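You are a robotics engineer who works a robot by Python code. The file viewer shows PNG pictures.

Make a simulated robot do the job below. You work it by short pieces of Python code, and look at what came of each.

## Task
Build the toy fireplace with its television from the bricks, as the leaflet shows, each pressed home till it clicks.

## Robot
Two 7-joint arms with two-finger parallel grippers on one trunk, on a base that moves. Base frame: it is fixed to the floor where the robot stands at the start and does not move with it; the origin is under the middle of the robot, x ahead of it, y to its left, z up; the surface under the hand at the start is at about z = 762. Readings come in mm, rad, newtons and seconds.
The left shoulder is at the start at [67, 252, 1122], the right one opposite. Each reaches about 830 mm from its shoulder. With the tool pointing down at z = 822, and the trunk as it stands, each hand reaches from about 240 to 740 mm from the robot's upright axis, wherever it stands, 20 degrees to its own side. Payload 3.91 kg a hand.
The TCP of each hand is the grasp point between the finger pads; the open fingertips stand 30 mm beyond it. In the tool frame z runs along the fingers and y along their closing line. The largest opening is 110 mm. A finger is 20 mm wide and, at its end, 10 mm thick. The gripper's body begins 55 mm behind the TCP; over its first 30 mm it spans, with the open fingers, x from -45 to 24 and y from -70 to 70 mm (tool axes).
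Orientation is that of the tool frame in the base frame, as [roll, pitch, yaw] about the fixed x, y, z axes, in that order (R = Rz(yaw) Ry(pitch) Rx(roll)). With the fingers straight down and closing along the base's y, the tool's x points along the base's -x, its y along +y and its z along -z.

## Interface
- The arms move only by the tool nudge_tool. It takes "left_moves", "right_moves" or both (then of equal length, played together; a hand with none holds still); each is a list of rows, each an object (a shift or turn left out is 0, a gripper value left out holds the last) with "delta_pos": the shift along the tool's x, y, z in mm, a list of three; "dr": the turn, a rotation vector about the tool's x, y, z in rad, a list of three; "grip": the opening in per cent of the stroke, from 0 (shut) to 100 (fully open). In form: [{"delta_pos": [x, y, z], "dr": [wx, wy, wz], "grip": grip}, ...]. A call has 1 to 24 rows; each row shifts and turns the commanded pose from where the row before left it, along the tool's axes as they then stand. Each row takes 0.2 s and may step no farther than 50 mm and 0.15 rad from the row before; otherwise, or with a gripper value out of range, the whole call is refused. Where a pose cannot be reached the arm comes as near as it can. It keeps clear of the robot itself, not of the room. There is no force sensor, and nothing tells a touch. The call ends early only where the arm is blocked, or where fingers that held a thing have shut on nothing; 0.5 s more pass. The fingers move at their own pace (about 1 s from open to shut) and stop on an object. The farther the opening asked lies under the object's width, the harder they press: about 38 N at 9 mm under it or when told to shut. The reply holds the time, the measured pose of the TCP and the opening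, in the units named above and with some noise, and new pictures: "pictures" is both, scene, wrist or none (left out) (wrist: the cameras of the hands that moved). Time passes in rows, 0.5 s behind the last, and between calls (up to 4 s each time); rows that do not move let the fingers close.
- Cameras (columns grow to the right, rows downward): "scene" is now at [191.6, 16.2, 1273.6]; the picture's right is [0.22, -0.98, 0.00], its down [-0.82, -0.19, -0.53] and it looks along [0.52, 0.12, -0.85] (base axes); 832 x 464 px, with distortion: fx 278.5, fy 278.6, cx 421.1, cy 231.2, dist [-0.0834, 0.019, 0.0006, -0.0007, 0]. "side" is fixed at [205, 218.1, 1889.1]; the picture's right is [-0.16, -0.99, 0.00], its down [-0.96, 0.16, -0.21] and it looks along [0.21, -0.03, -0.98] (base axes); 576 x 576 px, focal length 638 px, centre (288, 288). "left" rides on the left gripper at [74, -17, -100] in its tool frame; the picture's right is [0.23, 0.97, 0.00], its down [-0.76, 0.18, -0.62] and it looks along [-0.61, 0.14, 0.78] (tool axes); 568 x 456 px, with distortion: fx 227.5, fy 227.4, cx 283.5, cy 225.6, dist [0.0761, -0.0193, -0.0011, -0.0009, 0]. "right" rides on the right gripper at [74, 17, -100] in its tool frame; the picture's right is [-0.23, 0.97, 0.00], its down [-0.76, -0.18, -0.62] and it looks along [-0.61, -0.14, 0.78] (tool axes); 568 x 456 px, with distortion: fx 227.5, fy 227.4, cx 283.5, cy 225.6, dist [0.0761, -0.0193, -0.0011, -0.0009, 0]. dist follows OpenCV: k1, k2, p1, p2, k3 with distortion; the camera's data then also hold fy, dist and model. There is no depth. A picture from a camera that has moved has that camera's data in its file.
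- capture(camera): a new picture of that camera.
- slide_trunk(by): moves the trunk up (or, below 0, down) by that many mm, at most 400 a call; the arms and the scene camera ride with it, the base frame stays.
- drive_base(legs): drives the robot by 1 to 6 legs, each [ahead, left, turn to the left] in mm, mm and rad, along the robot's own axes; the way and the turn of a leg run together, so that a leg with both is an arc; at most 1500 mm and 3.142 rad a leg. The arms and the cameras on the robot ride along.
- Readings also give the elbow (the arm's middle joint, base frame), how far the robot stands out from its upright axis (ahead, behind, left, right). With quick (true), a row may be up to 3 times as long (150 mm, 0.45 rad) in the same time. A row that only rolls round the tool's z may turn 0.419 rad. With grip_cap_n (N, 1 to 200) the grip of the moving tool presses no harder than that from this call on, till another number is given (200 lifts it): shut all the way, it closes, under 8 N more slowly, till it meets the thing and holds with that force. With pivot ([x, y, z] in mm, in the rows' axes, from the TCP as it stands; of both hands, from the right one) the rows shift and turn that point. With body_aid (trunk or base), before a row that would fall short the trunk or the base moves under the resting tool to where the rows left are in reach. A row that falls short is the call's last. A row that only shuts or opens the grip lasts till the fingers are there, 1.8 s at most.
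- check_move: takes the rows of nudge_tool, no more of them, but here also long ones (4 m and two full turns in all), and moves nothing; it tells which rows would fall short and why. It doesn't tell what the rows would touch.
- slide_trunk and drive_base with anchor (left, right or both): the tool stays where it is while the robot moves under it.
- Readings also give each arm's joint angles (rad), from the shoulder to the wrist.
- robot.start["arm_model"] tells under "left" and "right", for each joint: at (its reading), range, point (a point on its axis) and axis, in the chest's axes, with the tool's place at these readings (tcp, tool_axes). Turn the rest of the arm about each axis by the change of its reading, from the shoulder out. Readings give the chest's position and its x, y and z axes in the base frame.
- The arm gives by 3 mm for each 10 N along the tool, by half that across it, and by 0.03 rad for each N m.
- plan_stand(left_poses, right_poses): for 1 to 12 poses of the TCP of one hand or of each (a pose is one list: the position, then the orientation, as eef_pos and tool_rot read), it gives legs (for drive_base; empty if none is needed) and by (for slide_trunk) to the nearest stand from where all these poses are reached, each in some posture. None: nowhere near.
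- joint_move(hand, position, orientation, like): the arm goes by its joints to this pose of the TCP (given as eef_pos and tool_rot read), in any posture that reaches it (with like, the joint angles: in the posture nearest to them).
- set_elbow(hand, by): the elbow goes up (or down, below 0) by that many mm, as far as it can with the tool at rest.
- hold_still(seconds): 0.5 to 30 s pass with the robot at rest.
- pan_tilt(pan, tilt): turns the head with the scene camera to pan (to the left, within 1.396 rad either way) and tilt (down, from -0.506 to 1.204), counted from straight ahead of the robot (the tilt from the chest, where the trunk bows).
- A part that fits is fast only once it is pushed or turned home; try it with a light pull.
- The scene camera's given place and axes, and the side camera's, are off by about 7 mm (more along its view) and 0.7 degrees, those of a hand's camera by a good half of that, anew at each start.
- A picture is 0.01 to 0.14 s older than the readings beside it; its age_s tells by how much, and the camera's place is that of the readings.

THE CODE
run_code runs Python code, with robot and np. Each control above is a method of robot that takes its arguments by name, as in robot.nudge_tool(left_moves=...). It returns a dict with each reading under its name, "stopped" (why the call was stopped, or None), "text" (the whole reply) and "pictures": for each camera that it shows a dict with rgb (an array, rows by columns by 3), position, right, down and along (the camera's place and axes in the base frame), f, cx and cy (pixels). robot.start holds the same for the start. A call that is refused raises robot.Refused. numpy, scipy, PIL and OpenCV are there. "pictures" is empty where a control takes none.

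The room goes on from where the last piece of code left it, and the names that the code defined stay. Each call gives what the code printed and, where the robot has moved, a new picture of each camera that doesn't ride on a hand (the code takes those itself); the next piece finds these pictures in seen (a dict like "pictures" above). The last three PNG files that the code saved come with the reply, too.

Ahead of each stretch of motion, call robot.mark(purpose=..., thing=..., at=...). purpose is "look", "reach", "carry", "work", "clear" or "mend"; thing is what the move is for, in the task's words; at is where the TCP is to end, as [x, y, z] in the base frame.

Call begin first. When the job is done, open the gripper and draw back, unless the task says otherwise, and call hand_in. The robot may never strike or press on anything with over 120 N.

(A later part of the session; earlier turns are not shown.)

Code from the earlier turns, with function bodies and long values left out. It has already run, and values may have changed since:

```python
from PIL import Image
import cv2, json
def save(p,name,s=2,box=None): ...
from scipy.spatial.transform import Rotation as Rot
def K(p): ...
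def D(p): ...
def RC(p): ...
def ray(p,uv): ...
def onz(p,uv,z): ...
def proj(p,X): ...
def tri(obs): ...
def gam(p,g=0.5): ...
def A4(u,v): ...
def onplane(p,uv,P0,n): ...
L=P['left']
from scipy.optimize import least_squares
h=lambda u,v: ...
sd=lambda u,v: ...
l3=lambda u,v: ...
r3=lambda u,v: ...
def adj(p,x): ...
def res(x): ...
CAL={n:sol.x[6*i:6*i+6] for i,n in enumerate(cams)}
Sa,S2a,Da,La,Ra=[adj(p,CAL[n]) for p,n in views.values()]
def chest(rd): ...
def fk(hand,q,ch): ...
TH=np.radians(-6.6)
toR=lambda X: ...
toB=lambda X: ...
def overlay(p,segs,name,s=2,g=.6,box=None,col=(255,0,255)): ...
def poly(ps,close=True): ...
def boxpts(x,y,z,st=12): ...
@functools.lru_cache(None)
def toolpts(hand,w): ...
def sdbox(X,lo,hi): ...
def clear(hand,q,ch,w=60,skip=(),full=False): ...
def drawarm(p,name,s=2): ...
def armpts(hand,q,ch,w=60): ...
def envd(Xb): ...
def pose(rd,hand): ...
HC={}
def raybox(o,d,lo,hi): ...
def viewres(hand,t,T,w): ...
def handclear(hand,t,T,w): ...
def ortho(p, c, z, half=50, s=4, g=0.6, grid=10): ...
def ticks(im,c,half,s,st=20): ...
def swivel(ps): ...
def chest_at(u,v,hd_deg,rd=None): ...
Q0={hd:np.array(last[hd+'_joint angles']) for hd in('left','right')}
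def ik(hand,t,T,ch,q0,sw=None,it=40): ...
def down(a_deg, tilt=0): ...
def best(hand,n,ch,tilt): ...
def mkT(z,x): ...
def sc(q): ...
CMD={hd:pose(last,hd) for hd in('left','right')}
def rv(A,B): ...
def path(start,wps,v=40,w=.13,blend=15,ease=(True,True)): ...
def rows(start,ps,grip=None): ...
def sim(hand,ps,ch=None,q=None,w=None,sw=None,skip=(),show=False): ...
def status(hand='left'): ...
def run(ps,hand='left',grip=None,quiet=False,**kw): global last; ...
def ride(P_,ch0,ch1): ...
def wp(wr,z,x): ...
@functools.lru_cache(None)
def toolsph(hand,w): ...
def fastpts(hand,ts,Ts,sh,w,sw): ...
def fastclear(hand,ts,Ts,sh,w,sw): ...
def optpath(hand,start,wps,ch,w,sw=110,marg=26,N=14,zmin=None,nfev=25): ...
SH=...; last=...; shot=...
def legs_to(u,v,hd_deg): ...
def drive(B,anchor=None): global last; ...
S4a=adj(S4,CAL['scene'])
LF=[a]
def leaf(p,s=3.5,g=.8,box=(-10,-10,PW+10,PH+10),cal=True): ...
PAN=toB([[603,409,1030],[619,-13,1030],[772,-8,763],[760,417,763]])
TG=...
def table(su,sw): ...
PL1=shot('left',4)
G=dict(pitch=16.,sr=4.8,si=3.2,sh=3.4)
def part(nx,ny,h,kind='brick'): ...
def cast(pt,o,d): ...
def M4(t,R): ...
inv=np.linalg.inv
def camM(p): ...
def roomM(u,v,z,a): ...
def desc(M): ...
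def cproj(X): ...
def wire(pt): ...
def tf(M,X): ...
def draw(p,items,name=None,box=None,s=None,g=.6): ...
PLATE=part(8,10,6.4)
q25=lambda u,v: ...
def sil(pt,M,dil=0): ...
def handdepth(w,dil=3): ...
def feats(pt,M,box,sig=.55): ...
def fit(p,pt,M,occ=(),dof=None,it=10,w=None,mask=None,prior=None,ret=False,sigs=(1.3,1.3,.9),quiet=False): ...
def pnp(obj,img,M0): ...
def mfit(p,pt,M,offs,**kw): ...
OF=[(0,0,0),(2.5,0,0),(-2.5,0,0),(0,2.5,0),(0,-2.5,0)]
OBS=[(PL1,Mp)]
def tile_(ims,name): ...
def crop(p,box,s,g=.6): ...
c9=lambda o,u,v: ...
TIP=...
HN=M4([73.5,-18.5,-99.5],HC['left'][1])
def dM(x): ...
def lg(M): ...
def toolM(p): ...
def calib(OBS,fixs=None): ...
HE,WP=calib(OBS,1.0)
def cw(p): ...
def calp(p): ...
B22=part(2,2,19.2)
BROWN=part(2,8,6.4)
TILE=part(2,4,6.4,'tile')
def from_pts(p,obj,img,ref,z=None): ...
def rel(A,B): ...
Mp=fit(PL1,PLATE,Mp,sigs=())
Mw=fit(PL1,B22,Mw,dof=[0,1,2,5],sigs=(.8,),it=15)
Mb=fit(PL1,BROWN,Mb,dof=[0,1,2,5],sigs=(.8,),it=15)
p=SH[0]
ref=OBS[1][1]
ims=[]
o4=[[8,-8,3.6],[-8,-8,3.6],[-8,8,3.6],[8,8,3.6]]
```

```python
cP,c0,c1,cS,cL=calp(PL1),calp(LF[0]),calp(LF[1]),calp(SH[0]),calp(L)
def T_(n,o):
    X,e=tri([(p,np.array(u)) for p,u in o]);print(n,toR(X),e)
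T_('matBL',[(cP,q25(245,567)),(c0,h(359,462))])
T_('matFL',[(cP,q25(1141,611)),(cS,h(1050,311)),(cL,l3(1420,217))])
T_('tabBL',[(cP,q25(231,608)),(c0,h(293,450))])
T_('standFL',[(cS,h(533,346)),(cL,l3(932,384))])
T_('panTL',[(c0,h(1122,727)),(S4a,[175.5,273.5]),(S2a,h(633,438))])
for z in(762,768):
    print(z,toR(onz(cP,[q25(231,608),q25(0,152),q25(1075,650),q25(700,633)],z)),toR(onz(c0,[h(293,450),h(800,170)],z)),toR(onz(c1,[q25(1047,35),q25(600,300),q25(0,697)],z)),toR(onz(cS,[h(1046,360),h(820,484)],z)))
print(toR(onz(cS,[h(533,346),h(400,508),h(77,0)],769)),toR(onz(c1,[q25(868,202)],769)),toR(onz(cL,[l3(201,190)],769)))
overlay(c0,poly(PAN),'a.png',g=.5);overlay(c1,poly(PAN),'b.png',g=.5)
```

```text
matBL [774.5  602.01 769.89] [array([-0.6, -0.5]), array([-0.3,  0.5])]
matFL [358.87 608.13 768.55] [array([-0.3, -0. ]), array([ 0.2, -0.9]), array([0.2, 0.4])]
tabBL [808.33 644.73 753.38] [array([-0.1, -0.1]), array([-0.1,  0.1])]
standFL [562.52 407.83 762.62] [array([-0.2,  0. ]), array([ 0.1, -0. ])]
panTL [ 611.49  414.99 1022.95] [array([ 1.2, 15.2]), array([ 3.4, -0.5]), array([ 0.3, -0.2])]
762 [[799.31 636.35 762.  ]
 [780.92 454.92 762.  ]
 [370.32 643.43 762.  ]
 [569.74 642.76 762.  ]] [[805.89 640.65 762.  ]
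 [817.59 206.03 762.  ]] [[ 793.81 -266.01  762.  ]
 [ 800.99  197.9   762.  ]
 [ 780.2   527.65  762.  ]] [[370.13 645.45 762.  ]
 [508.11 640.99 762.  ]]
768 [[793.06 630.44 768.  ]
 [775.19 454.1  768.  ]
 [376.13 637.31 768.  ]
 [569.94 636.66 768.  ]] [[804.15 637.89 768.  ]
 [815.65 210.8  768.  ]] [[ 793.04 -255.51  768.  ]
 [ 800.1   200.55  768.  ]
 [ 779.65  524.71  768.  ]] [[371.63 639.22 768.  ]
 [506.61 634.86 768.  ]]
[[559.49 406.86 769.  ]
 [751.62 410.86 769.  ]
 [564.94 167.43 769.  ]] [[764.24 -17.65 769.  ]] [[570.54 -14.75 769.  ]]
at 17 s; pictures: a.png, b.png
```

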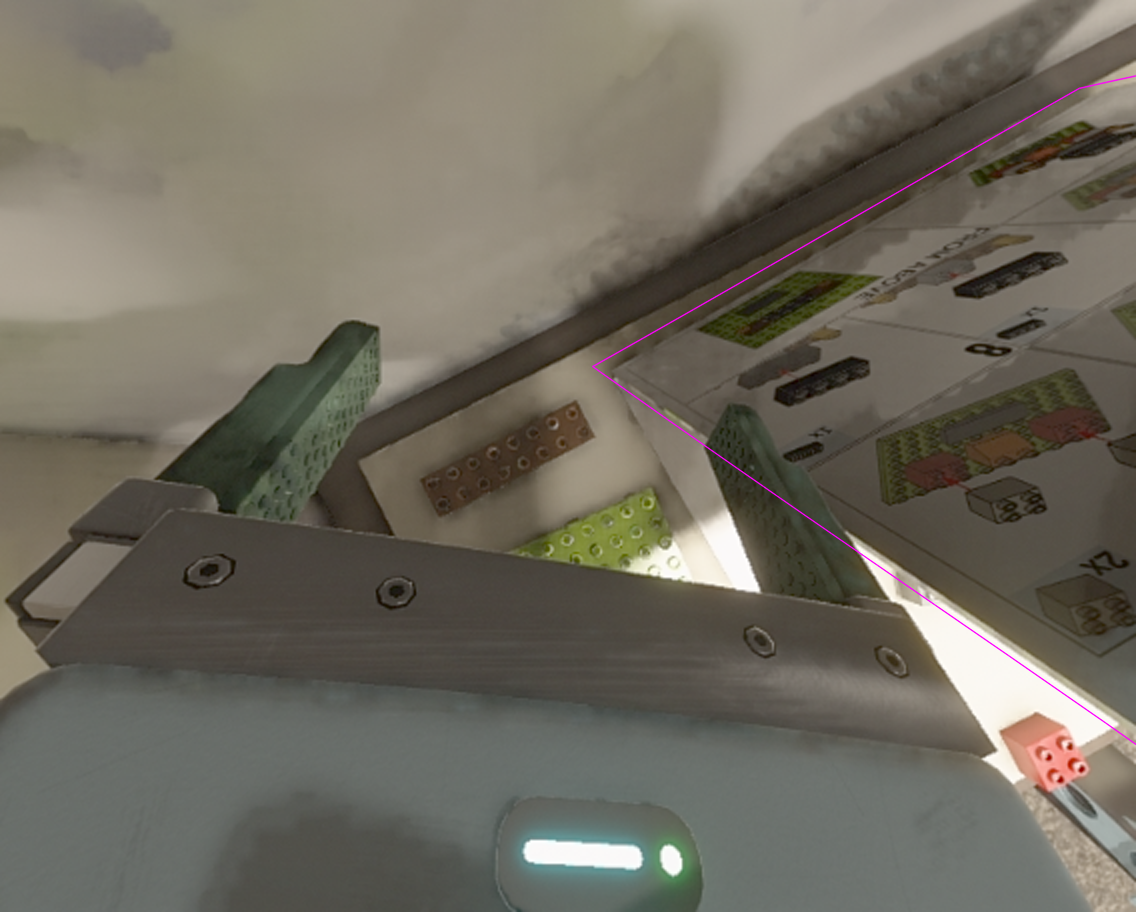

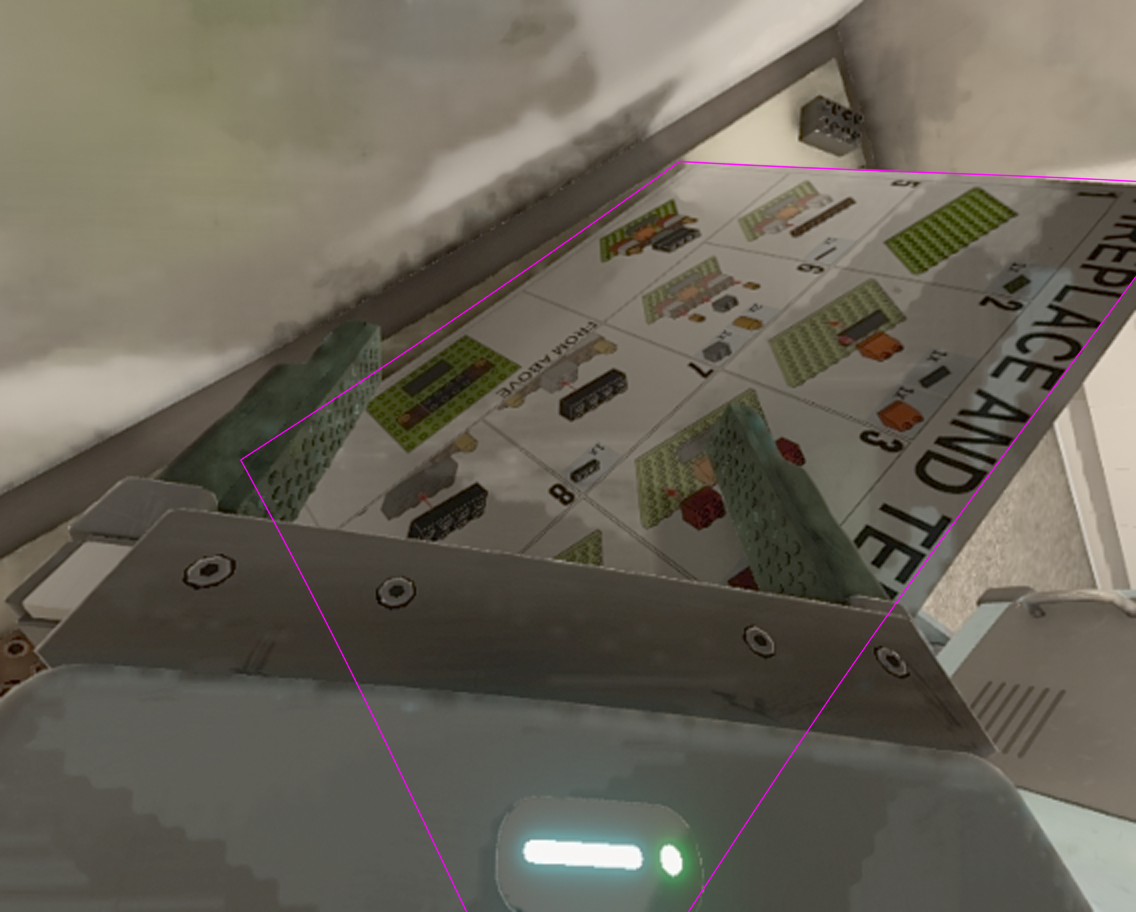

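```python
def mkpan(x):
    u,v,yaw,tilt,H_,W_=x;e1=toB([-np.sin(yaw),np.cos(yaw),0]);f_=toB([np.cos(yaw),np.sin(yaw),0]);up=-f_*np.sin(tilt)+np.array([0,0,np.cos(tilt)])
    BR=toB([u,v,769]);return np.array([BR+e1*W_+up*H_,BR+up*H_,BR,BR+e1*W_])
def ld(p,uv,a,b):
    n=np.cross(a-p['position'],b-p['position']);return ray(p,uv)[0]@n/np.linalg.norm(n)*230
def f(x):
    Pn=mkpan(x)
    return np.r_[ld(c1,h(1136,310),Pn[0],Pn[1])/2,ld(c1,h(912,603),Pn[0],Pn[1])/2,ld(c1,h(694,162),Pn[1],Pn[2]),ld(c1,h(1136,187),Pn[1],Pn[2]),(proj(c1,Pn[2])[0]-h(694,162))/2,
      (proj(c0,Pn[0])[0]-h(1122,727))/5,proj(c0,Pn[3])[0]-h(612,372),proj(cS,Pn[3])[0]-h(400,508),(proj(S4a,Pn[0])[0]-[175.5,273.5])/3,(proj(S4a,Pn[1])[0]-[447,287])/3,(proj(S2a,Pn[0])[0]-h(633,438))/2,(proj(S2a,Pn[1])[0]-h(1070,508))/2]
s=least_squares(f,[765,-10,.025,.52,305,425],x_scale=[1,1,.01,.01,1,1]);print(s.x,s.fun);PAN=mkpan(s.x);print(toR(PAN))
pe1=PAN[0]-PAN[1];PW=np.linalg.norm(pe1);pe1/=PW;pe2=PAN[2]-PAN[1];PH=np.linalg.norm(pe2);pe2/=PH;pn=np.cross(pe2,pe1);PF=np.array([pe1,pe2,pn]).T
U1,V0,V1=794,-259,639;ZT=768.
# refit the scene and side cameras on known things
print(toR(onz(cL,[l3(251,28),l3(198,149)],ZT+22.8)),toR(onz(cL,[h(48,216),h(9,232)],ZT+6.4)))
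TG.update({'tile':((488,-82,772),[36,-54]),'orange':((408,-186,777),[-47]),'P_tile':((569,511,778),[-4,86]),'P_or':((617,508,783),[176,-4])})
for bp in[(105,-150,-15),(105,-180,-15),(105,-210,-15),(85,-180,-15),(105,-240,-15)]:
    ch=chest_at(*bp);print(bp,toR(fk('left',Q0['left'],ch)[2][1]),clear('right',last['right_joint angles'],ch,110))
    for n in('tile','orange','P_tile','P_or'):
        for a_ in TG[n][1]:
            Ts=np.array([down(a_,0)]*2);ts=toB(TG[n][0])-26*Ts[:,:,2]+[[0,0,0],[0,0,40]]
            print('   ',n,a_,[(sw,round(fastclear('left',ts,Ts,fk('left',Q0['left'],ch)[2][1],50,sw)[0].min())) for sw in(70,85,100,115)],fastclear('left',ts,Ts,fk('left',Q0['left'],ch)[2][1],50,90)[1])
```

```text
[757.23 -15.11   0.01   0.5  292.85 426.5 ] [ 3.74  5.54  2.84 -0.05  0.43  2.17  4.91  2.6  -3.68 -0.85  0.19  0.23  1.77 -0.52  1.13  1.25  1.04 -0.49  1.05  1.59]
[[ 611.33  409.6  1025.9 ]
 [ 616.66  -16.86 1025.9 ]
 [ 757.23  -15.11  769.  ]
 [ 751.9   411.35  769.  ]]
[[462.93  35.66 790.8 ]
 [531.24   4.26 790.8 ]] [[497.49 -46.06 774.4 ]
 [518.55 -72.91 774.4 ]]
(105, -150, -15) [ 232.64   74.79 1121.8 ] (109.55906743558984, 'right', 'motor')
    tile 36 [(70, 0), (85, 27), (100, 35), (115, 64)] [328.17 313.99]
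    tile -54 [(70, 0), (85, 27), (100, 35), (115, 64)] [328.17 313.99]
    orange -47 [(70, -3), (85, 4), (100, -2), (115, 47)] [339.64 326.57]
    P_tile -4 [(70, 50), (85, 50), (100, 50), (115, 50)] [565.46 557.79]
    P_tile 86 [(70, 35), (85, 35), (100, 35), (115, 35)] [565.46 557.79]
    P_or 176 [(70, 30), (85, 32), (100, 33), (115, 32)] [592.02 585.03]
    P_or -4 [(70, 30), (85, 32), (100, 33), (115, 32)] [592.02 585.03]
(105, -180, -15) [ 232.64   44.79 1121.8 ] (109.55906743558984, 'right', 'motor')
    tile 36 [(70, 0), (85, 42), (100, 54), (115, 70)] [314.94 300.14]
    tile -54 [(70, 0), (85, 42), (100, 54), (115, 70)] [314.94 300.14]
    orange -47 [(70, -4), (85, 5), (100, 1), (115, 49)] [317.18 303.15]
    P_tile -4 [(70, 50), (85, 50), (100, 50), (115, 50)] [588.92 581.55]
    P_tile 86 [(70, 35), (85, 35), (100, 35), (115, 35)] [588.92 581.55]
    P_or 176 [(70, 19), (85, 21), (100, 21), (115, 21)] [614.31 607.58]
    P_or -4 [(70, 19), (85, 21), (100, 21), (115, 21)] [614.31 607.58]
(105, -210, -15) [ 232.64   14.79 1121.8 ] (109.55906743558984, 'right', 'motor')
    tile 36 [(70, 0), (85, 61), (100, 67), (115, 77)] [304.11 288.75]
    tile -54 [(70, 0), (85, 61), (100, 67), (115, 77)] [304.11 288.75]
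    orange -47 [(70, -4), (85, 7), (100, 8), (115, 49)] [296.07 280.99]
    P_tile -4 [(70, 50), (85, 50), (100, 50), (115, 51)] [612.94 605.86]
    P_tile 86 [(70, 35), (85, 35), (100, 35), (115, 35)] [612.94 605.86]
    P_or 176 [(70, 2), (85, 3), (100, 3), (115, 3)] [637.24 630.75]
    P_or -4 [(70, 2), (85, 3), (100, 3), (115, 3)] [637.24 630.75]
(85, -180, -15) [ 212.64   44.79 1121.8 ] (129.55906743558984, 'right', 'motor')
    tile 36 [(70, 0), (85, 61), (100, 66), (115, 75)] [331.36 317.33]
    tile -54 [(70, 0), (85, 61), (100, 66), (115, 75)] [331.36 317.33]
    orange -47 [(70, -4), (85, 22), (100, 22), (115, 49)] [328.66 315.14]
    P_tile -4 [(70, 50), (85, 50), (100, 50), (115, 50)] [600.56 593.34]
    P_tile 86 [(70, 35), (85, 35), (100, 35), (115, 35)] [600.56 593.34]
    P_or 176 [(70, 14), (85, 16), (100, 16), (115, 16)] [627.02 620.42]
    P_or -4 [(70, 14), (85, 16), (100, 16), (115, 16)] [627.02 620.42]
(105, -240, -15) [ 232.64  -15.21 1121.8 ] (109.55906743558978, 'right', 'motor')
    tile 36 [(70, 1), (85, 69), (100, 75), (115, 83)] [295.93 280.12]
    tile -54 [(70, 1), (85, 69), (100, 75), (115, 83)] [295.93 280.12]
    orange -47 [(70, -3), (85, 13), (100, 20), (115, 49)] [276.6 260.4]
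    P_tile -4 [(70, 39), (85, 40), (100, 40), (115, 40)] [637.47 630.67]
    P_tile 86 [(70, 35), (85, 35), (100, 35), (115, 35)] [637.47 630.67]
    P_or 176 [(70, -11), (85, -11), (100, -11), (115, -11)] [660.73 654.48]
    P_or -4 [(70, -11), (85, -11), (100, -11), (115, -11)] [660.73 654.48]
at 17 s; pictures: none, as the robot has not moved
```

```python
def f(x):
    Pn=mkpan(x)
    return np.r_[ld(c1,h(1136,310),Pn[0],Pn[1])/2,ld(c1,h(912,603),Pn[0],Pn[1])/2,ld(c1,h(694,162),Pn[1],Pn[2]),ld(c1,h(1136,187),Pn[1],Pn[2]),(proj(c1,Pn[2])[0]-h(694,162))/2,
      ld(c0,h(1122,727),Pn[0],Pn[3])/3,(proj(c0,Pn[3])[0]-h(612,372))/3,proj(cS,Pn[3])[0]-h(400,508),(proj(S4a,Pn[0])[0]-[175.5,273.5])/3,(proj(S4a,Pn[1])[0]-[447,287])/3,(proj(S2a,Pn[0])[0]-h(633,438))/2,(proj(S2a,Pn[1])[0]-h(1070,508))/2]
s=least_squares(f,[765,-10,.025,.52,305,425],x_scale=[1,1,.01,.01,1,1]);print(s.x,s.fun);PAN=mkpan(s.x);print(toR(PAN))
pe1=PAN[0]-PAN[1];PW=np.linalg.norm(pe1);pe1/=PW;pe2=PAN[2]-PAN[1];PH=np.linalg.norm(pe2);pe2/=PH;pn=np.cross(pe2,pe1);PF=np.array([pe1,pe2,pn]).T
def basenow():
    b=last['robot x, y, heading'];return np.r_[toR([b[0],b[1],0])[:2],np.degrees(b[2]-TH)]
def simdrive(B,q=None,anchor=None,w=None):
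    q=np.array(last['left_joint angles']) if q is None else q;w=w or last['left_gripper_width'];wl=(999,);wr=(999,);bad=0
    for f in np.linspace(0,1,16):
        ch=chest_at(*(basenow()*(1-f)+np.array(B)*f))
        if anchor is not None:q,ok=ik('left',*anchor,ch,q);bad+=not ok
        wl=min(wl,clear('left',q,ch,w)+(round(f,2),));wr=min(wr,clear('right',last['right_joint angles'],ch,110)+(round(f,2),))
    print('drive',wl,wr,'bad',bad);return q
BM=(85,-165,-15);chM=chest_at(*BM)
q=simdrive(BM,anchor=CMD['left']);print(q)
HT=(toB([486,-80,850]),down(36))
o=optpath('left',CMD['left'],[(toB([500,400,890]),down(70)),(toB([510,100,880]),down(50)),HT],chM,52,sw=90,marg=35,zmin=850)
p=path(CMD['left'],o,v=42);q=sim('left',p,chM,q)
for t,T in o:print(toR(t),toR(T[:,2]))
```

```text
[765.71  -9.66   0.03   0.52 303.91 420.65] [ 0.82 -0.4   0.72 -0.15 -1.58  0.45 -0.49 -1.07 -0.28 -0.05 -0.05 -0.09  0.07  0.7   0.55 -0.23 -0.41  0.81  0.38]
[[ 599.79  405.64 1032.25]
 [ 613.93  -14.77 1032.25]
 [ 765.71   -9.66  769.  ]
 [ 751.57  410.74  769.  ]]
drive (14.32064378679869, 'panel', 'cam', np.float64(0.73)) (42.837153862353034, 'right', 'wrist', np.float64(0.0)) bad 0
[ 1.46  1.68 -1.26  1.1   1.75 -1.35  1.08]
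n 17 worst (25.3, 'panel', 'cam', 0) bad [] q [ 1.5   0.84 -1.24  2.3   1.23 -1.73  2.26] sw 106
[543.23 470.12 868.7 ] [ 0.02  0.01 -1.  ]
[523.55 433.22 861.87] [ 0.04  0.02 -1.  ]
[511.35 395.1  857.66] [ 0.05  0.02 -1.  ]
[503.7  356.26 855.06] [ 0.05  0.02 -1.  ]
[498.81 317.   853.43] [ 0.05  0.02 -1.  ]
[495.6  277.5  852.39] [ 0.05  0.01 -1.  ]
[493.42 237.87 851.71] [ 0.04  0.01 -1.  ]
[491.85 198.16 851.25] [ 0.04  0.01 -1.  ]
[490.65 158.41 850.93] [ 0.03  0.01 -1.  ]
[489.68 118.65 850.69] [ 0.03  0.01 -1.  ]
[488.84  78.89 850.51] [ 0.02  0.   -1.  ]
[488.09  39.14 850.36] [ 0.02  0.   -1.  ]
[487.37  -0.59 850.23] [ 0.01  0.   -1.  ]
[486.68 -40.3  850.11] [ 0.01  0.   -1.  ]
[486. -80. 850.] [ 0.  0. -1.]
at 17 s; pictures: none, as the robot has not moved
```

```python
robot.mark(purpose="reach",thing="grey tile",at=[float(x) for x in toB([486,-80,799])])
p=path(CMD['left'],[(toB([505,460,868]),down(72)),(toB([470,385,862]),down(62))],v=36,blend=25);q=sim('left',p);simdrive(BM,q)
run(p)
GV=shot('left',3)
drive(BM)
p=path(CMD['left'],[HT],v=42);q=sim('left',p)
YV=shot('left',3);save(gam(YV,.7),'b.png',2);save(gam(GV,.7),'a.png',2)
```

```text
n 7 worst (23.8, 'panel', 'cam', 0) bad [] q [ 1.43  1.7  -1.25  2.35  1.41 -1.3   1.89] sw 78
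drive (62.39020675140556, 'panel', 'wrist', np.float64(1.0)) (42.837153862353034, 'right', 'wrist', np.float64(0.0)) bad 0
t 19.0 stop None room [470.9  384.77 861.6 ] err [ 0.9  -0.23 -0.4 ] [ 0.32 -0.34  0.02] w 52.1 
 q [1.389, 1.7, -1.213, 2.351, 1.401, -1.292, 1.894] sw 78 (68.4162729730356, 'left', 'elbow') base [114.6, -8.1, -0.238] chest [159.5, -21.8, 1131.3]
[[3.294444399627457, -172.81850366242077, -0.13899111843077516]]
t 21.2 stop None room [489.82 164.69 861.9 ] err [-0.57 -0.73  0.12] [0.2  0.02 0.41] w 52.1 
 q [1.389, 1.7, -1.213, 2.347, 1.405, -1.293, 1.883] sw 78 (61.42403749985367, 'panel', 'wrist') base [64.8, -173.6, -0.377] chest [110.0, -190.7, 1131.4]
t 21.2 stop None room [ 305.17 -575.54  900.7 ] err [-1.42 -0.67  1.07] [-0.15  0.04 -0.32] w 109.9 
 q [1.831, 1.48, -1.464, 2.468, -1.677, 1.508, -1.857] sw -88 (128.23707506872427, 'right', 'wrist') base [64.8, -173.6, -0.377] chest [110.0, -190.7, 1131.4]
n 8 worst (61.2, 'panel', 'wrist', 0) bad [] q [ 1.5   0.83 -1.25  2.3   1.23 -1.74  2.26] sw 106
at 21 s; pictures: scene, side, b.png, a.png
```

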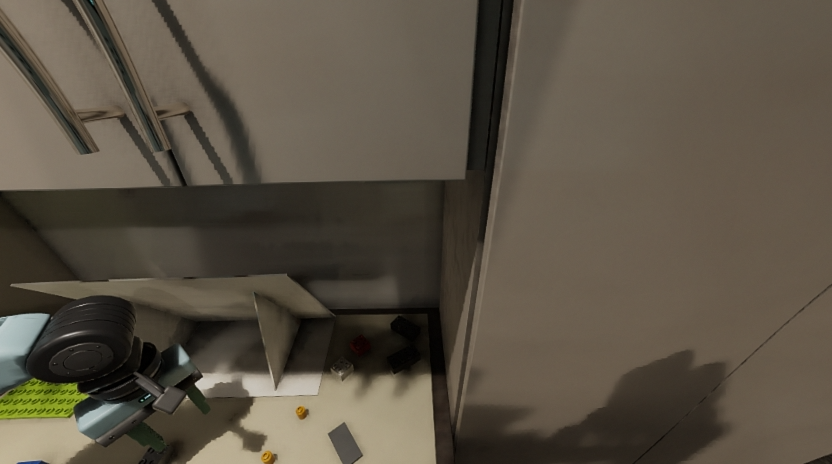

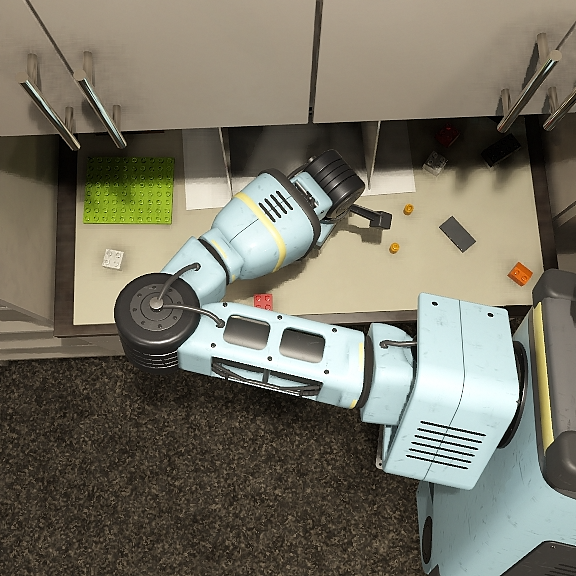

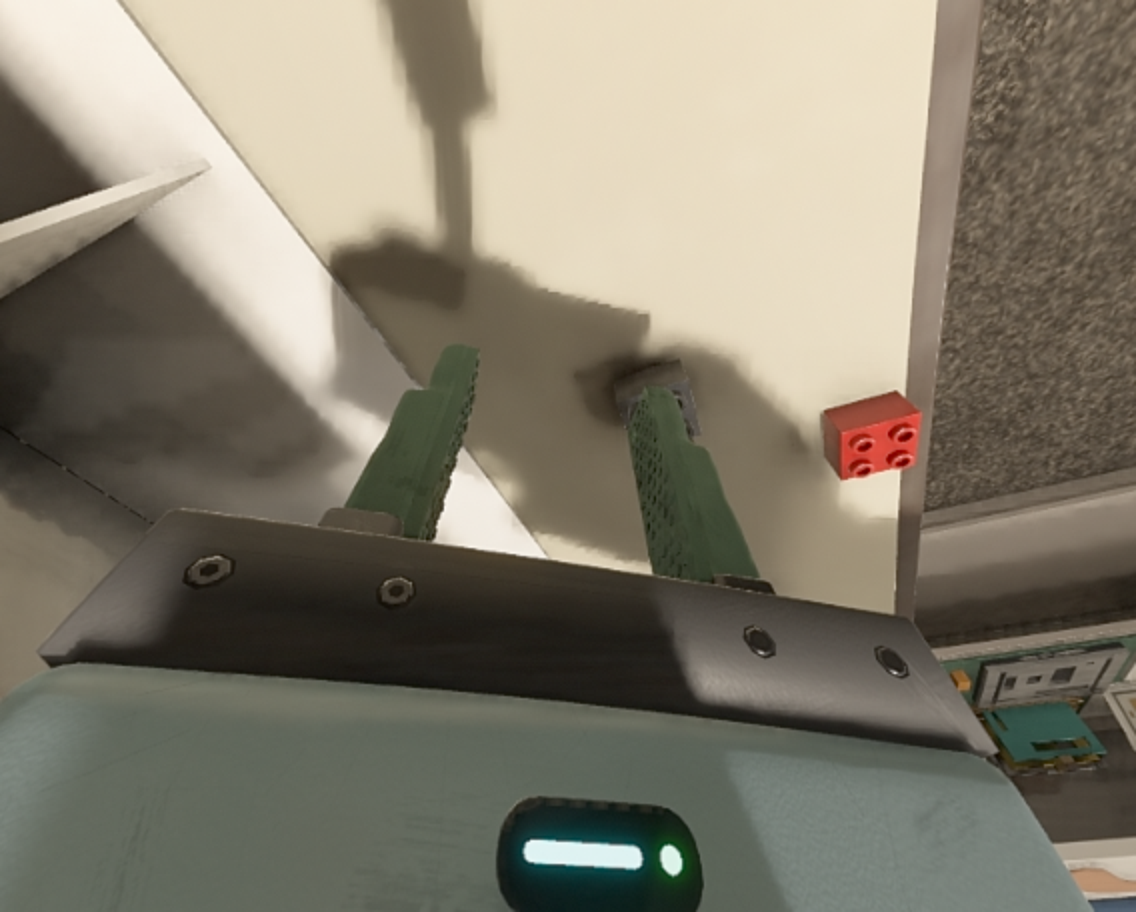

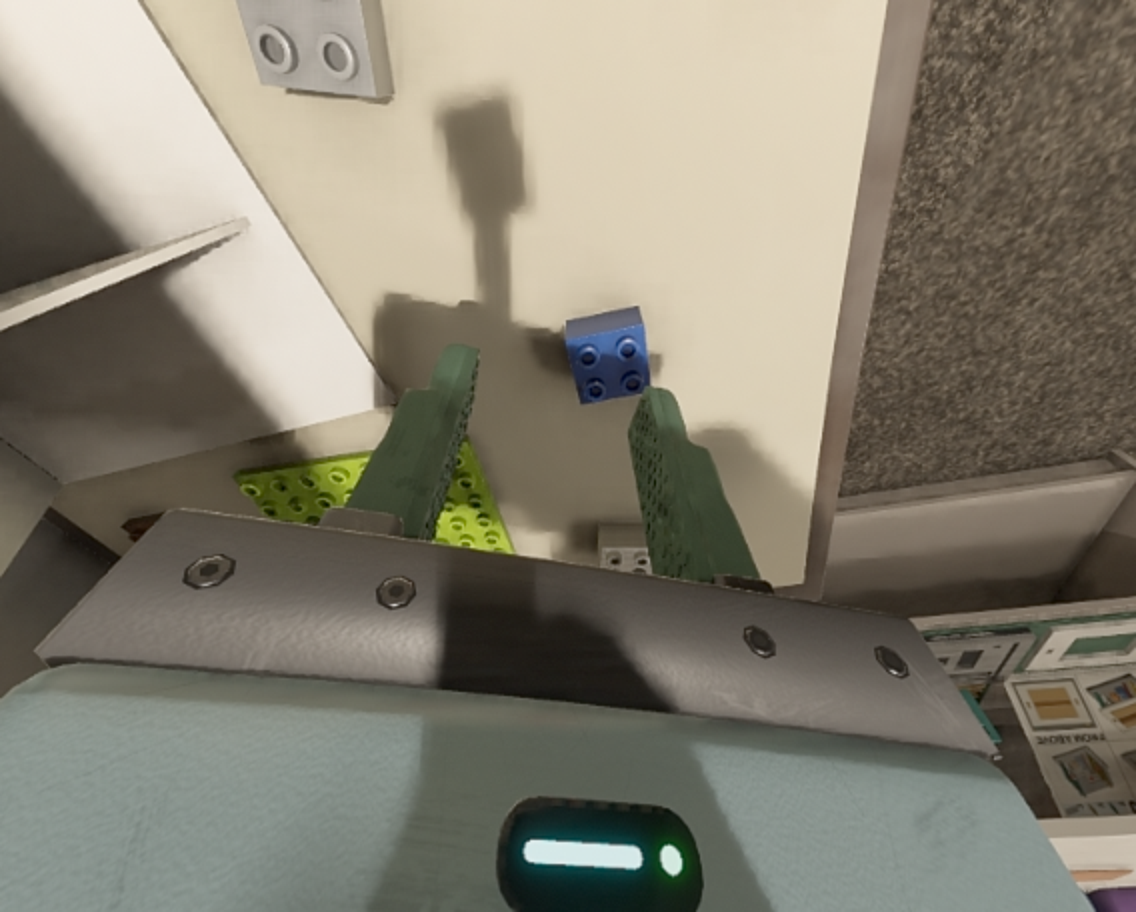

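```python
HT=(toB([484,-79,826]),down(36))
p=path(CMD['left'],[(toB([485,-50,855]),down(38)),HT],v=42);q=sim('left',p)
run(p)
a=shot('left',4);M=inv(cw(a))@roomM(484,-79,ZT+6.4,36-90)
draw(a,[(TILE,M)],'a.png',box=(0,0,568,330),s=3,g=.7)
```

```text
n 9 worst (61.7, 'panel', 'wrist', 0) bad [] q [ 1.46  0.83 -1.28  2.28  1.16 -1.69  2.25] sw 106
t 23.5 stop None room [481.97 -79.83 825.9 ] err [-2.03 -0.83 -0.1 ] [0.15 0.   0.55] w 52.1 
 q [1.456, 0.834, -1.281, 2.281, 1.155, -1.689, 2.238] sw 106 (69.8546071965317, 'panel', 'fore') base [64.6, -174.0, -0.377] chest [109.4, -190.6, 1131.6]
at 23 s; pictures: scene, side, a.png
```

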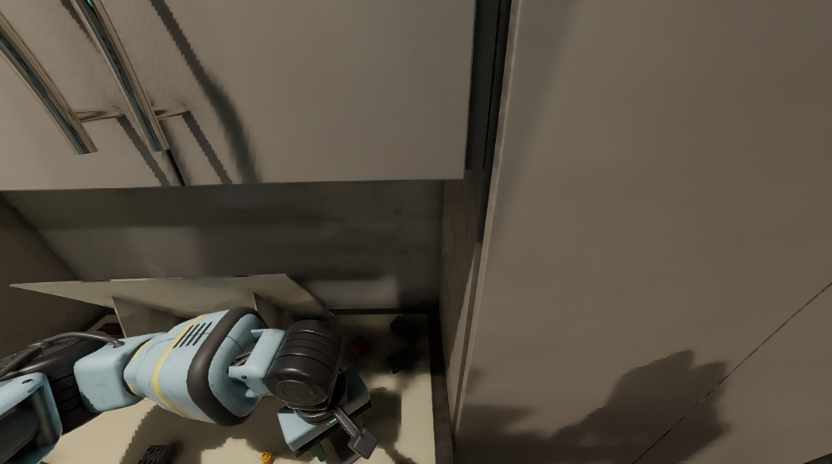

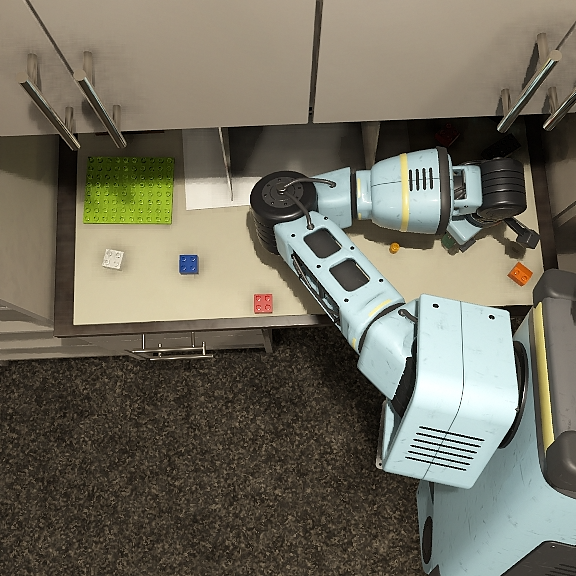

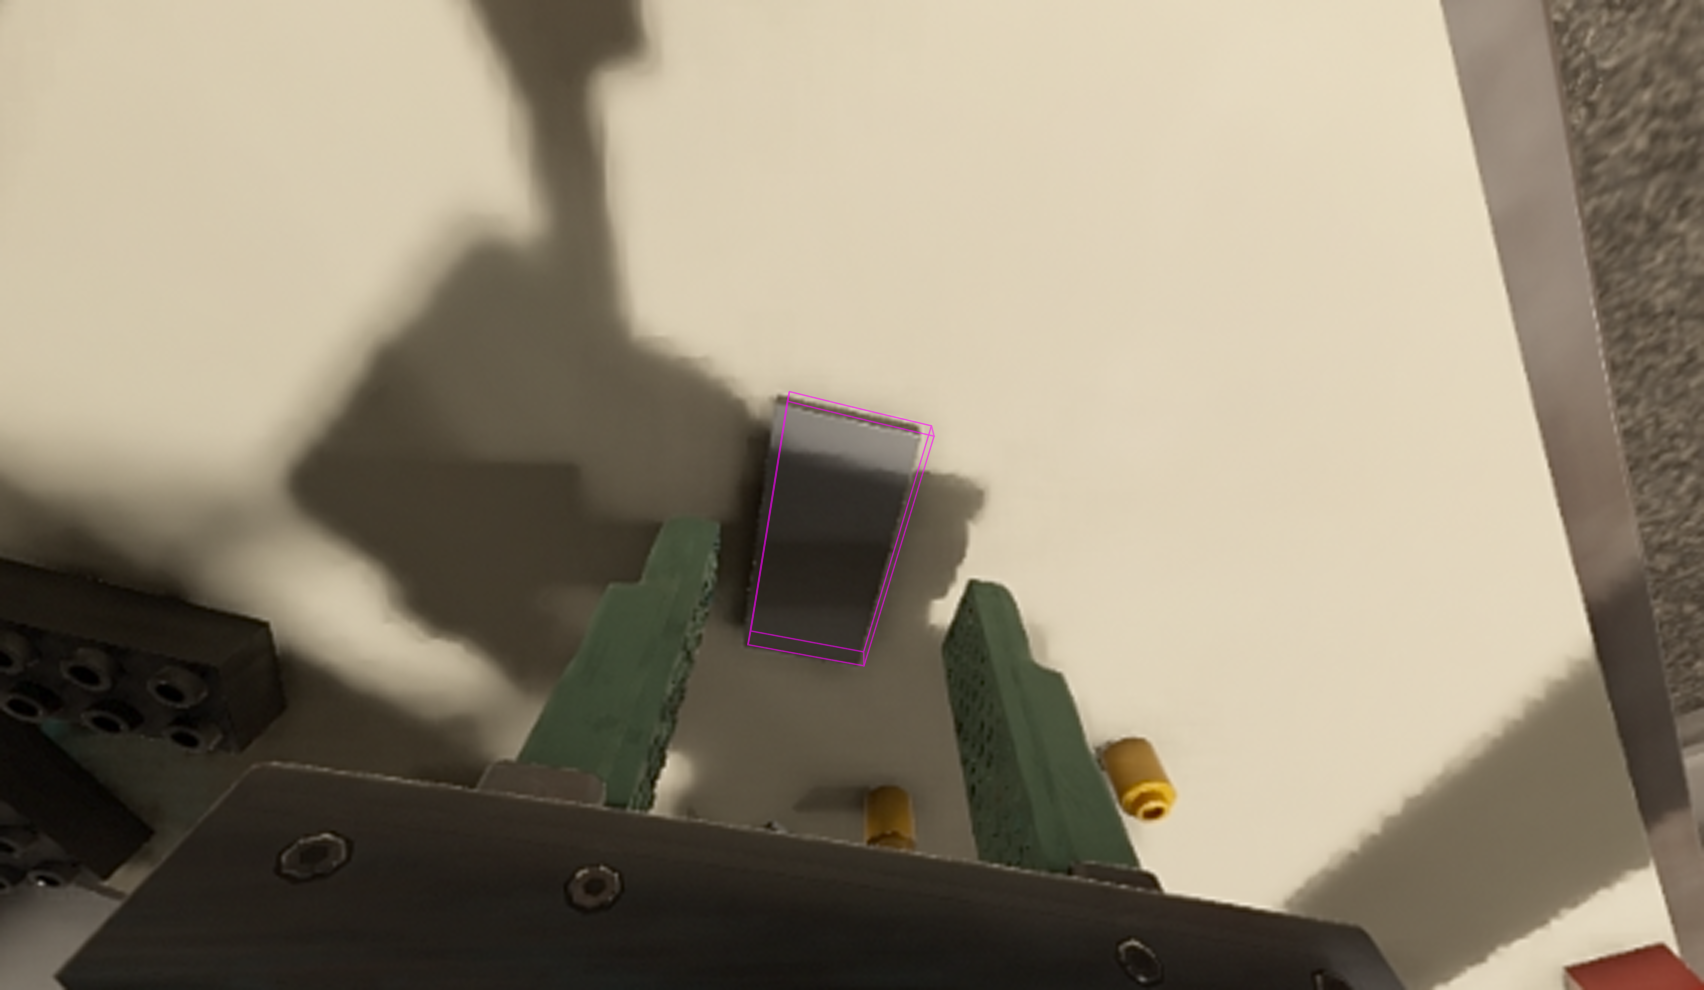

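```python
q3=lambda u,v:[u/3-.33,v/3-.33]
TV=a
Mt=from_pts(a,[[15.9,-31.9,0],[-15.9,-31.9,0],[-15.9,31.9,0],[15.9,31.9,0]],[q3(776,405),q3(921,438),q3(861,665),q3(744,646)],M);print(desc(cw(a)@Mt))
Mt=fit(a,TILE,Mt,dof=[0,1,2,5],sigs=(.7,),it=15);print(desc(cw(a)@Mt),rel(np.eye(4),HE@Mt))
print(toR(toolM(a)[:3,3]),toR(last['left_eef_pos']),toR(CMD['left'][0]),toR(fk('left',last['left_joint angles'],chest(last))[0]))
tile_([draw(a,[(TILE,Mt)],box=(235,120,320,235),s=9),crop(a,(235,120,320,235),9)],'a.png')
```

```text
pts rms 0.23
[486.21 -79.14 772.77   0.     0.   -52.73]
   fit it 14 cost 2.712 sd [0.06 0.39 0.51 0.   0.   0.23] last 0.59
[488.86 -76.61 768.06   0.     0.   -53.13] [ -7.56  -2.48  57.17 179.9   -0.07 -91.34]
[481.15 -78.99 825.21] [481.97 -79.83 825.9 ] [484. -79. 826.] [482.23 -79.31 825.38]
at 23 s; pictures: a.png
```

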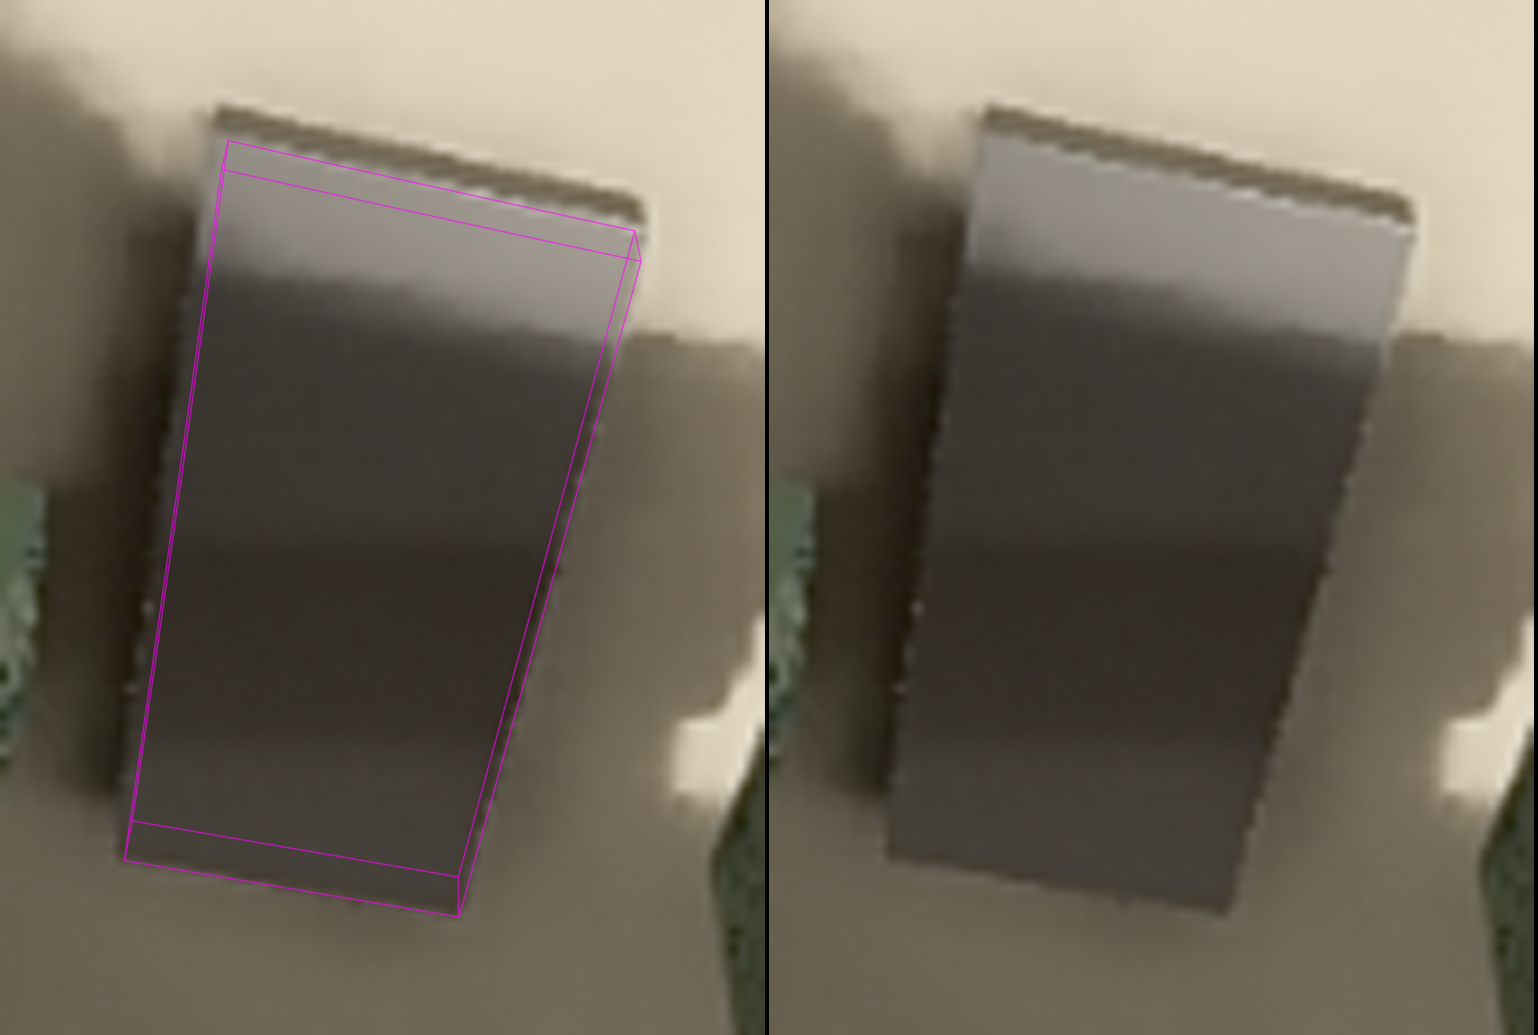

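```python
from scipy.ndimage import map_coordinates
def edges(pt,o,st=1.0,studs=True):
    """edge samples (point, tangent, kind) in the part frame, visible from o"""
    hx,hy,H=pt['nx']*8-.1,pt['ny']*8-.1,pt['h'];Pt=[];Tn=[];Id=[]
    def seg(a,b):
        a,b=np.array(a,float),np.array(b,float);l=np.linalg.norm(b-a)
        if l<4:return
        s=np.arange(1.5,l-1.4,st)[:,None];Pt.append(a+(b-a)*s/l);Tn.append(np.tile((b-a)/l,(len(s),1)));Id.append(np.full(len(s),len(Id)))
    def circ(c,r):
        a=np.arange(0,2*np.pi,st/r);Pt.append(c+r*np.c_[np.cos(a),np.sin(a),a*0]);Tn.append(np.c_[-np.sin(a),np.cos(a),a*0]);Id.append(np.full(len(a),len(Id)))
    if pt['kind']=='round':
        r=pt.get('r',7.8);circ(np.zeros(3),r);circ(np.array([0,0,-H]),r);a0=np.arctan2(o[1],o[0]);da=np.arccos(r/np.hypot(*o[:2]))
        for a in(a0+da,a0-da):seg([r*np.cos(a),r*np.sin(a),0],[r*np.cos(a),r*np.sin(a),-H])
    else:
        x0=0 if pt['kind']=='slope' else -hx;lip=-H+pt.get('lip',3.4) if pt['kind']=='slope' else 0
        for y in(-hy,hy):
            seg([x0,y,0],[hx,y,0]);seg([-hx,y,-H],[hx,y,-H]);seg([hx,y,0],[hx,y,-H]);seg([-hx,y,lip],[-hx,y,-H]);seg([x0,y,0],[-hx,y,lip])
        for x,z in{(x0,0),(hx,0),(-hx,-H),(hx,-H),(-hx,lip)}:seg([x,-hy,z],[x,hy,z])
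    if pt['kind']!='tile' and studs:
        for i in range(1 if pt['kind']=='slope' else 0,pt['nx']):
            for j in range(pt['ny']):
                c=np.array([(i+.5-pt['nx']/2)*16,(j+.5-pt['ny']/2)*16,G['sh']]);circ(c,G['sr']);circ(c,G['si'])
    Pt,Tn,Id=np.vstack(Pt),np.vstack(Tn),np.concatenate(Id)
    dep=cast(pt,o,(Pt-o).astype(np.float32))[2];v=dep>1-.4/np.linalg.norm(Pt-o,axis=1)
    return Pt[v],Tn[v],Id[v]
def efit(p,pt,M,occ=(),dof=None,rs=(3,2,1.5,1.2,1.2),w=None,prior=None,studs=False,quiet=False):
    M=M.copy();B=np.eye(6) if dof is None else (np.eye(6)[:,dof] if isinstance(dof,list) else dof)
    od=handdepth(p['rd']['left_gripper_width'] if w is None else w)
    for q_,Mq in occ: od=np.minimum(od,sil(q_,Mq,2))
    I=np.asarray(p['rgb'],float);tot=np.zeros(B.shape[1])
    for r_ in rs:
        X,Tn,Id=edges(pt,inv(M)[:3,3],studs=studs and r_<1.6);Xc=tf(M,X);uv=cproj(Xc);k=np.round(uv).astype(int)
        ok=(k[:,0]>4)&(k[:,0]<563)&(k[:,1]>4)&(k[:,1]<450);ok[ok]&=od[k[ok,1],k[ok,0]]>Xc[ok,2]+2
        X,Tn,Id,uv=X[ok],Tn[ok],Id[ok],uv[ok];t=cproj(tf(M,X+.3*Tn))-uv;t/=np.linalg.norm(t,axis=1)[:,None];n=np.c_[-t[:,1],t[:,0]]
        s=np.arange(-r_-.6,r_+.61,.1);pr=0
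        for dt in(-1,0,1):
            c=uv[:,None]+n[:,None]*s[None,:,None]+dt*t[:,None];pr=pr+np.stack([map_coordinates(I[...,ch],[c[...,1],c[...,0]],order=3,mode='nearest') for ch in range(3)],-1)/3
        dg=pr[:,10:]-pr[:,:-10];ss=s[5:-5];mean=(pr[:,10:]+pr[:,:-10])/2+1;mh=mean/np.linalg.norm(mean,axis=-1,keepdims=True);par=(dg*mh).sum(-1)
        g=np.sqrt(par**2+4*np.maximum((dg**2).sum(-1)-par**2,0))
        pk=(g[:,1:-1]>=g[:,2:])&(g[:,1:-1]>g[:,:-2]);scv=np.where(pk,g[:,1:-1]*np.exp(-.5*(ss[1:-1]/r_)**2),0);j=scv.argmax(1);d=ss[1:-1][j];wt0=np.clip(scv.max(1)/12,0,1)**2
        J=np.stack([((cproj(tf(M@dM(b*1e-3),X))-uv)*n).sum(1)*1e3 for b in B.T],1);x=np.zeros(B.shape[1]);Wp=np.diag(1/np.array(prior,float)**2) if prior is not None else np.eye(B.shape[1])*1e-6
        for sc_ in(r_,r_/2,r_/3,r_/4):
            wt=wt0/(1+((d-J@x)/sc_)**2);Hs=(J.T*wt)@J/.8;x=np.linalg.solve(Hs+Wp,(J.T*wt)@d/.8-Wp@tot)
        tot+=x;M=M@dM(B@x)
    e=d-J@x
    if not quiet:print('   efit n',len(e),'med %.2f'%np.median(np.abs(e)),'sd',np.sqrt(np.diag(B@inv(Hs+Wp)@B.T))*[1,1,1,57,57,57],'per edge',np.array([np.median(e[Id==i]) for i in np.unique(Id)])[:12])
    return M
o_=(235,120)
Mt=from_pts(a,[[15.9,-31.9,0],[-15.9,-31.9,0],[-15.9,31.9,0],[15.9,31.9,0],[15.9,-31.9,-6.4],[-15.9,-31.9,-6.4]],[c9(o_,215,133),c9(o_,647,230),c9(o_,461,915),c9(o_,118,857),c9(o_,219,103),c9(o_,642,199)],M);print(desc(cw(a)@Mt),rel(np.eye(4),HE@Mt))
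Mt=efit(a,TILE,Mt,dof=[0,1,2,5],rs=(1.5,1.2,1.2));print(desc(cw(a)@Mt),rel(np.eye(4),HE@Mt))
tile_([draw(a,[(TILE,Mt)],box=(235,120,320,235),s=9)],'a.png')
print('plate',rel(Mp,efit(PL1,PLATE,Mp,rs=(1.5,1.2))),'brown',rel(Mb,efit(PL1,BROWN,Mb,dof=[0,1,2,5],rs=(1.5,1.2))))
M=from_pts(GV,o4,[h(588,355),h(628,348),h(633,383),h(596,390)],inv(cw(GV))@roomM(454,403,787,0));M=fit(GV,B22,M,dof=[0,1,2,5],sigs=());print('blue',desc(cw(GV)@M),desc(cw(GV)@efit(GV,B22,M,dof=[0,1,2,5],rs=(1.5,1.2))))
M=from_pts(YV,o4,[h(861,442),h(904,433),h(900,459),h(860,469)],inv(cw(YV))@roomM(378,275,787,0),0);M=efit(YV,B22,M,dof=[0,1,2,5]);print('red',desc(cw(YV)@M),desc(cw(YV)@fit(YV,B22,M,dof=[0,1,2,5],sigs=())))
```

```text
pts rms 0.17
[486.21 -79.45 772.65   0.     0.   -52.95] [ -3.76  -3.26  52.57 179.9   -0.07 -91.52]
   efit n 217 med 0.11 sd [0.07 0.16 0.37 0.   0.   0.2 ] per edge [ 0.1  -0.11  0.19 -0.11 -0.    0.    0.  ]
[486.01 -80.03 773.68   0.     0.   -53.13] [ -3.26  -3.62  51.54 179.9   -0.07 -91.34]
   efit n 622 med 0.18 sd [0.17 0.04 0.16 0.2  0.49 0.05] per edge [ 0.15 -0.19  0.2  -0.01 -0.04 -0.01 -0.02]
   efit n 474 med 0.29 sd [0.3  0.1  0.43 0.   0.   0.12] per edge [-0.11  0.3   0.51 -0.01 -0.23  0.3  -0.29 -0.27  0.1 ]
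plate [ 0.23  0.13 -0.74 -0.3   0.25 -0.17] brown [ 0.61  0.11 -1.11  0.    0.   -0.06]
   pts rms 0.22
   fit it 4 cost 3.518 sd [0.08 0.31 0.61 0.   0.   0.3 ] last 0.01
   efit n 166 med 0.10 sd [0.1  0.38 0.77 0.   0.   0.47] per edge [ 0.1  -0.1   0.29  0.   -0.02  0.02  0.  ]
blue [453.94 403.92 785.65   0.     0.    -2.  ] [453.95 403.67 785.66   0.     0.    -1.99]
   pts rms 0.40
   efit n 213 med 0.11 sd [0.34 0.69 0.72 0.   0.   0.41] per edge [ 0.19 -0.11 -0.4  -0.31  0.19 -0.   -0.01 -0.2   0.1 ]
   fit it 8 cost 3.641 sd [0.32 0.64 0.63 0.   0.   0.35] last 0.01
red [374.47 277.01 784.66   0.     0.    -2.47] [375.21 275.46 786.38   0.     0.    -2.08]
at 23 s; pictures: a.png
```

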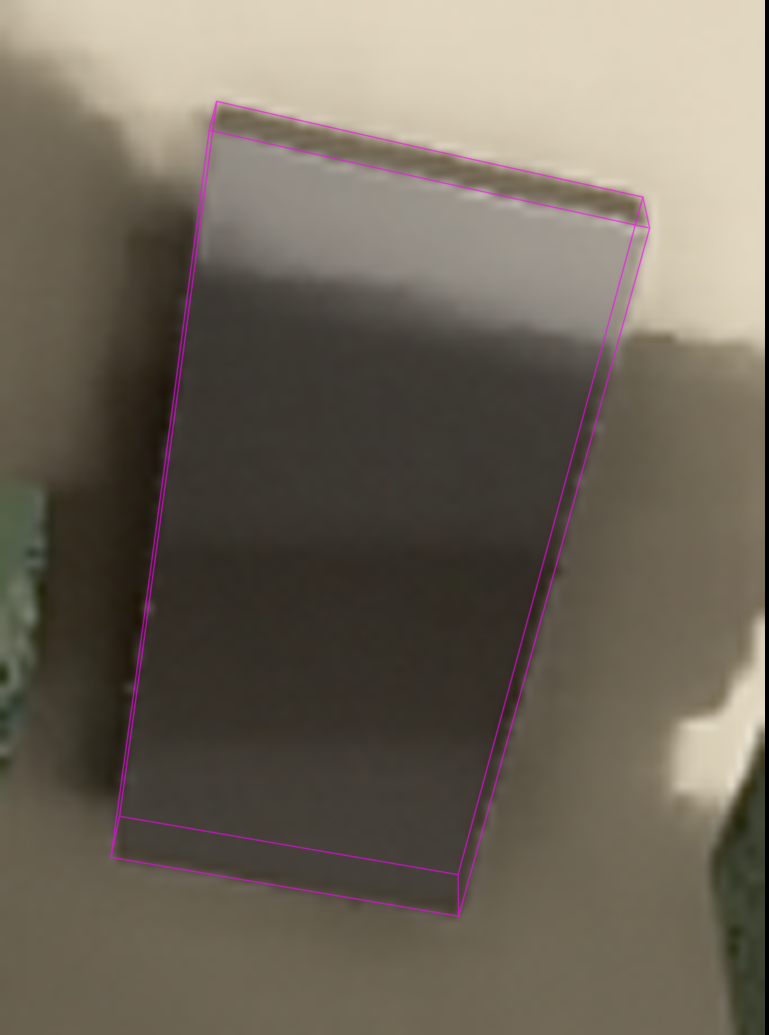

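```python
ZT=767.2
def gpose(a,tilt,depth,xo=0):
    """tool in part frame: tool -x along part angle a; tip centre 'depth' under the top face; pad centre over the part's axis"""
    R=Rot.from_euler('z',np.radians(a)).as_matrix()@np.diag([-1.,1,-1])@Rot.from_euler('y',-np.radians(tilt)).as_matrix()
    c=np.array([-xo*np.cos(np.radians(a)),-xo*np.sin(np.radians(a)),-depth/2]);return M4(c-(30-depth/2/np.cos(np.radians(tilt)))*R[:,2],R)
PM=lambda M:(M[:3,3].copy(),M[:3,:3].copy())
CM=lambda:M4(*CMD['left'])
def up(P_,dz,du=0,dv=0): return (P_[0]+toB([du,dv,dz]),P_[1])
def mark(pu,th,P_): robot.mark(purpose=pu,thing=th,at=[float(x) for x in P_[0]])
tg=PM(CM()@HE@Mt@gpose(90,0,5.1));print(toR(tg[0]),np.degrees(rv(CMD['left'][1],tg[1])))
mark('reach','grey tile',tg)
p=path(CMD['left'],[up(tg,12),tg],v=12,blend=4);print(len(p))
run(p+[p[-1]],grip={0:42,len(p):0},grip_cap_n=22)
a=shot('left',4);TG1=a
M=efit(a,TILE,inv(HE)@inv(gpose(90,0,5.1)),dof=[0,1,2,5]);print(rel(np.eye(4),HE@M),desc(cw(a)@M),toR(toolM(a)[:3,3]));Mt1=M
draw(a,[(TILE,M)],'a.png',box=(200,110,370,280),s=6)
```

```text
[488.81 -80.01 799.36] [-0.07  0.1  -1.34]
5
t 25.4 stop None room [486.91 -81.68 800.5 ] err [-1.9  -1.67  1.14] [ 0.1  -0.04  0.45] w 31.0 
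 q [1.414, 0.822, -1.302, 2.229, 1.096, -1.653, 2.232] sw 106 (72.83603565239605, 'panel', 'fore') base [64.6, -174.0, -0.377] chest [109.1, -190.6, 1131.6]
   efit n 159 med 0.19 sd [0.11 0.15 0.32 0.   0.   0.23] per edge [ 0.21 -0.09  0.55 -0.19 -0.1  -0.1  -0.2   0.05]
[ -1.01   0.08  26.44 180.     0.   -89.47] [487.41 -81.85 775.18   0.01   0.01 -53.42] [486.65 -82.53 801.62]
at 25 s; pictures: scene, side, a.png
```

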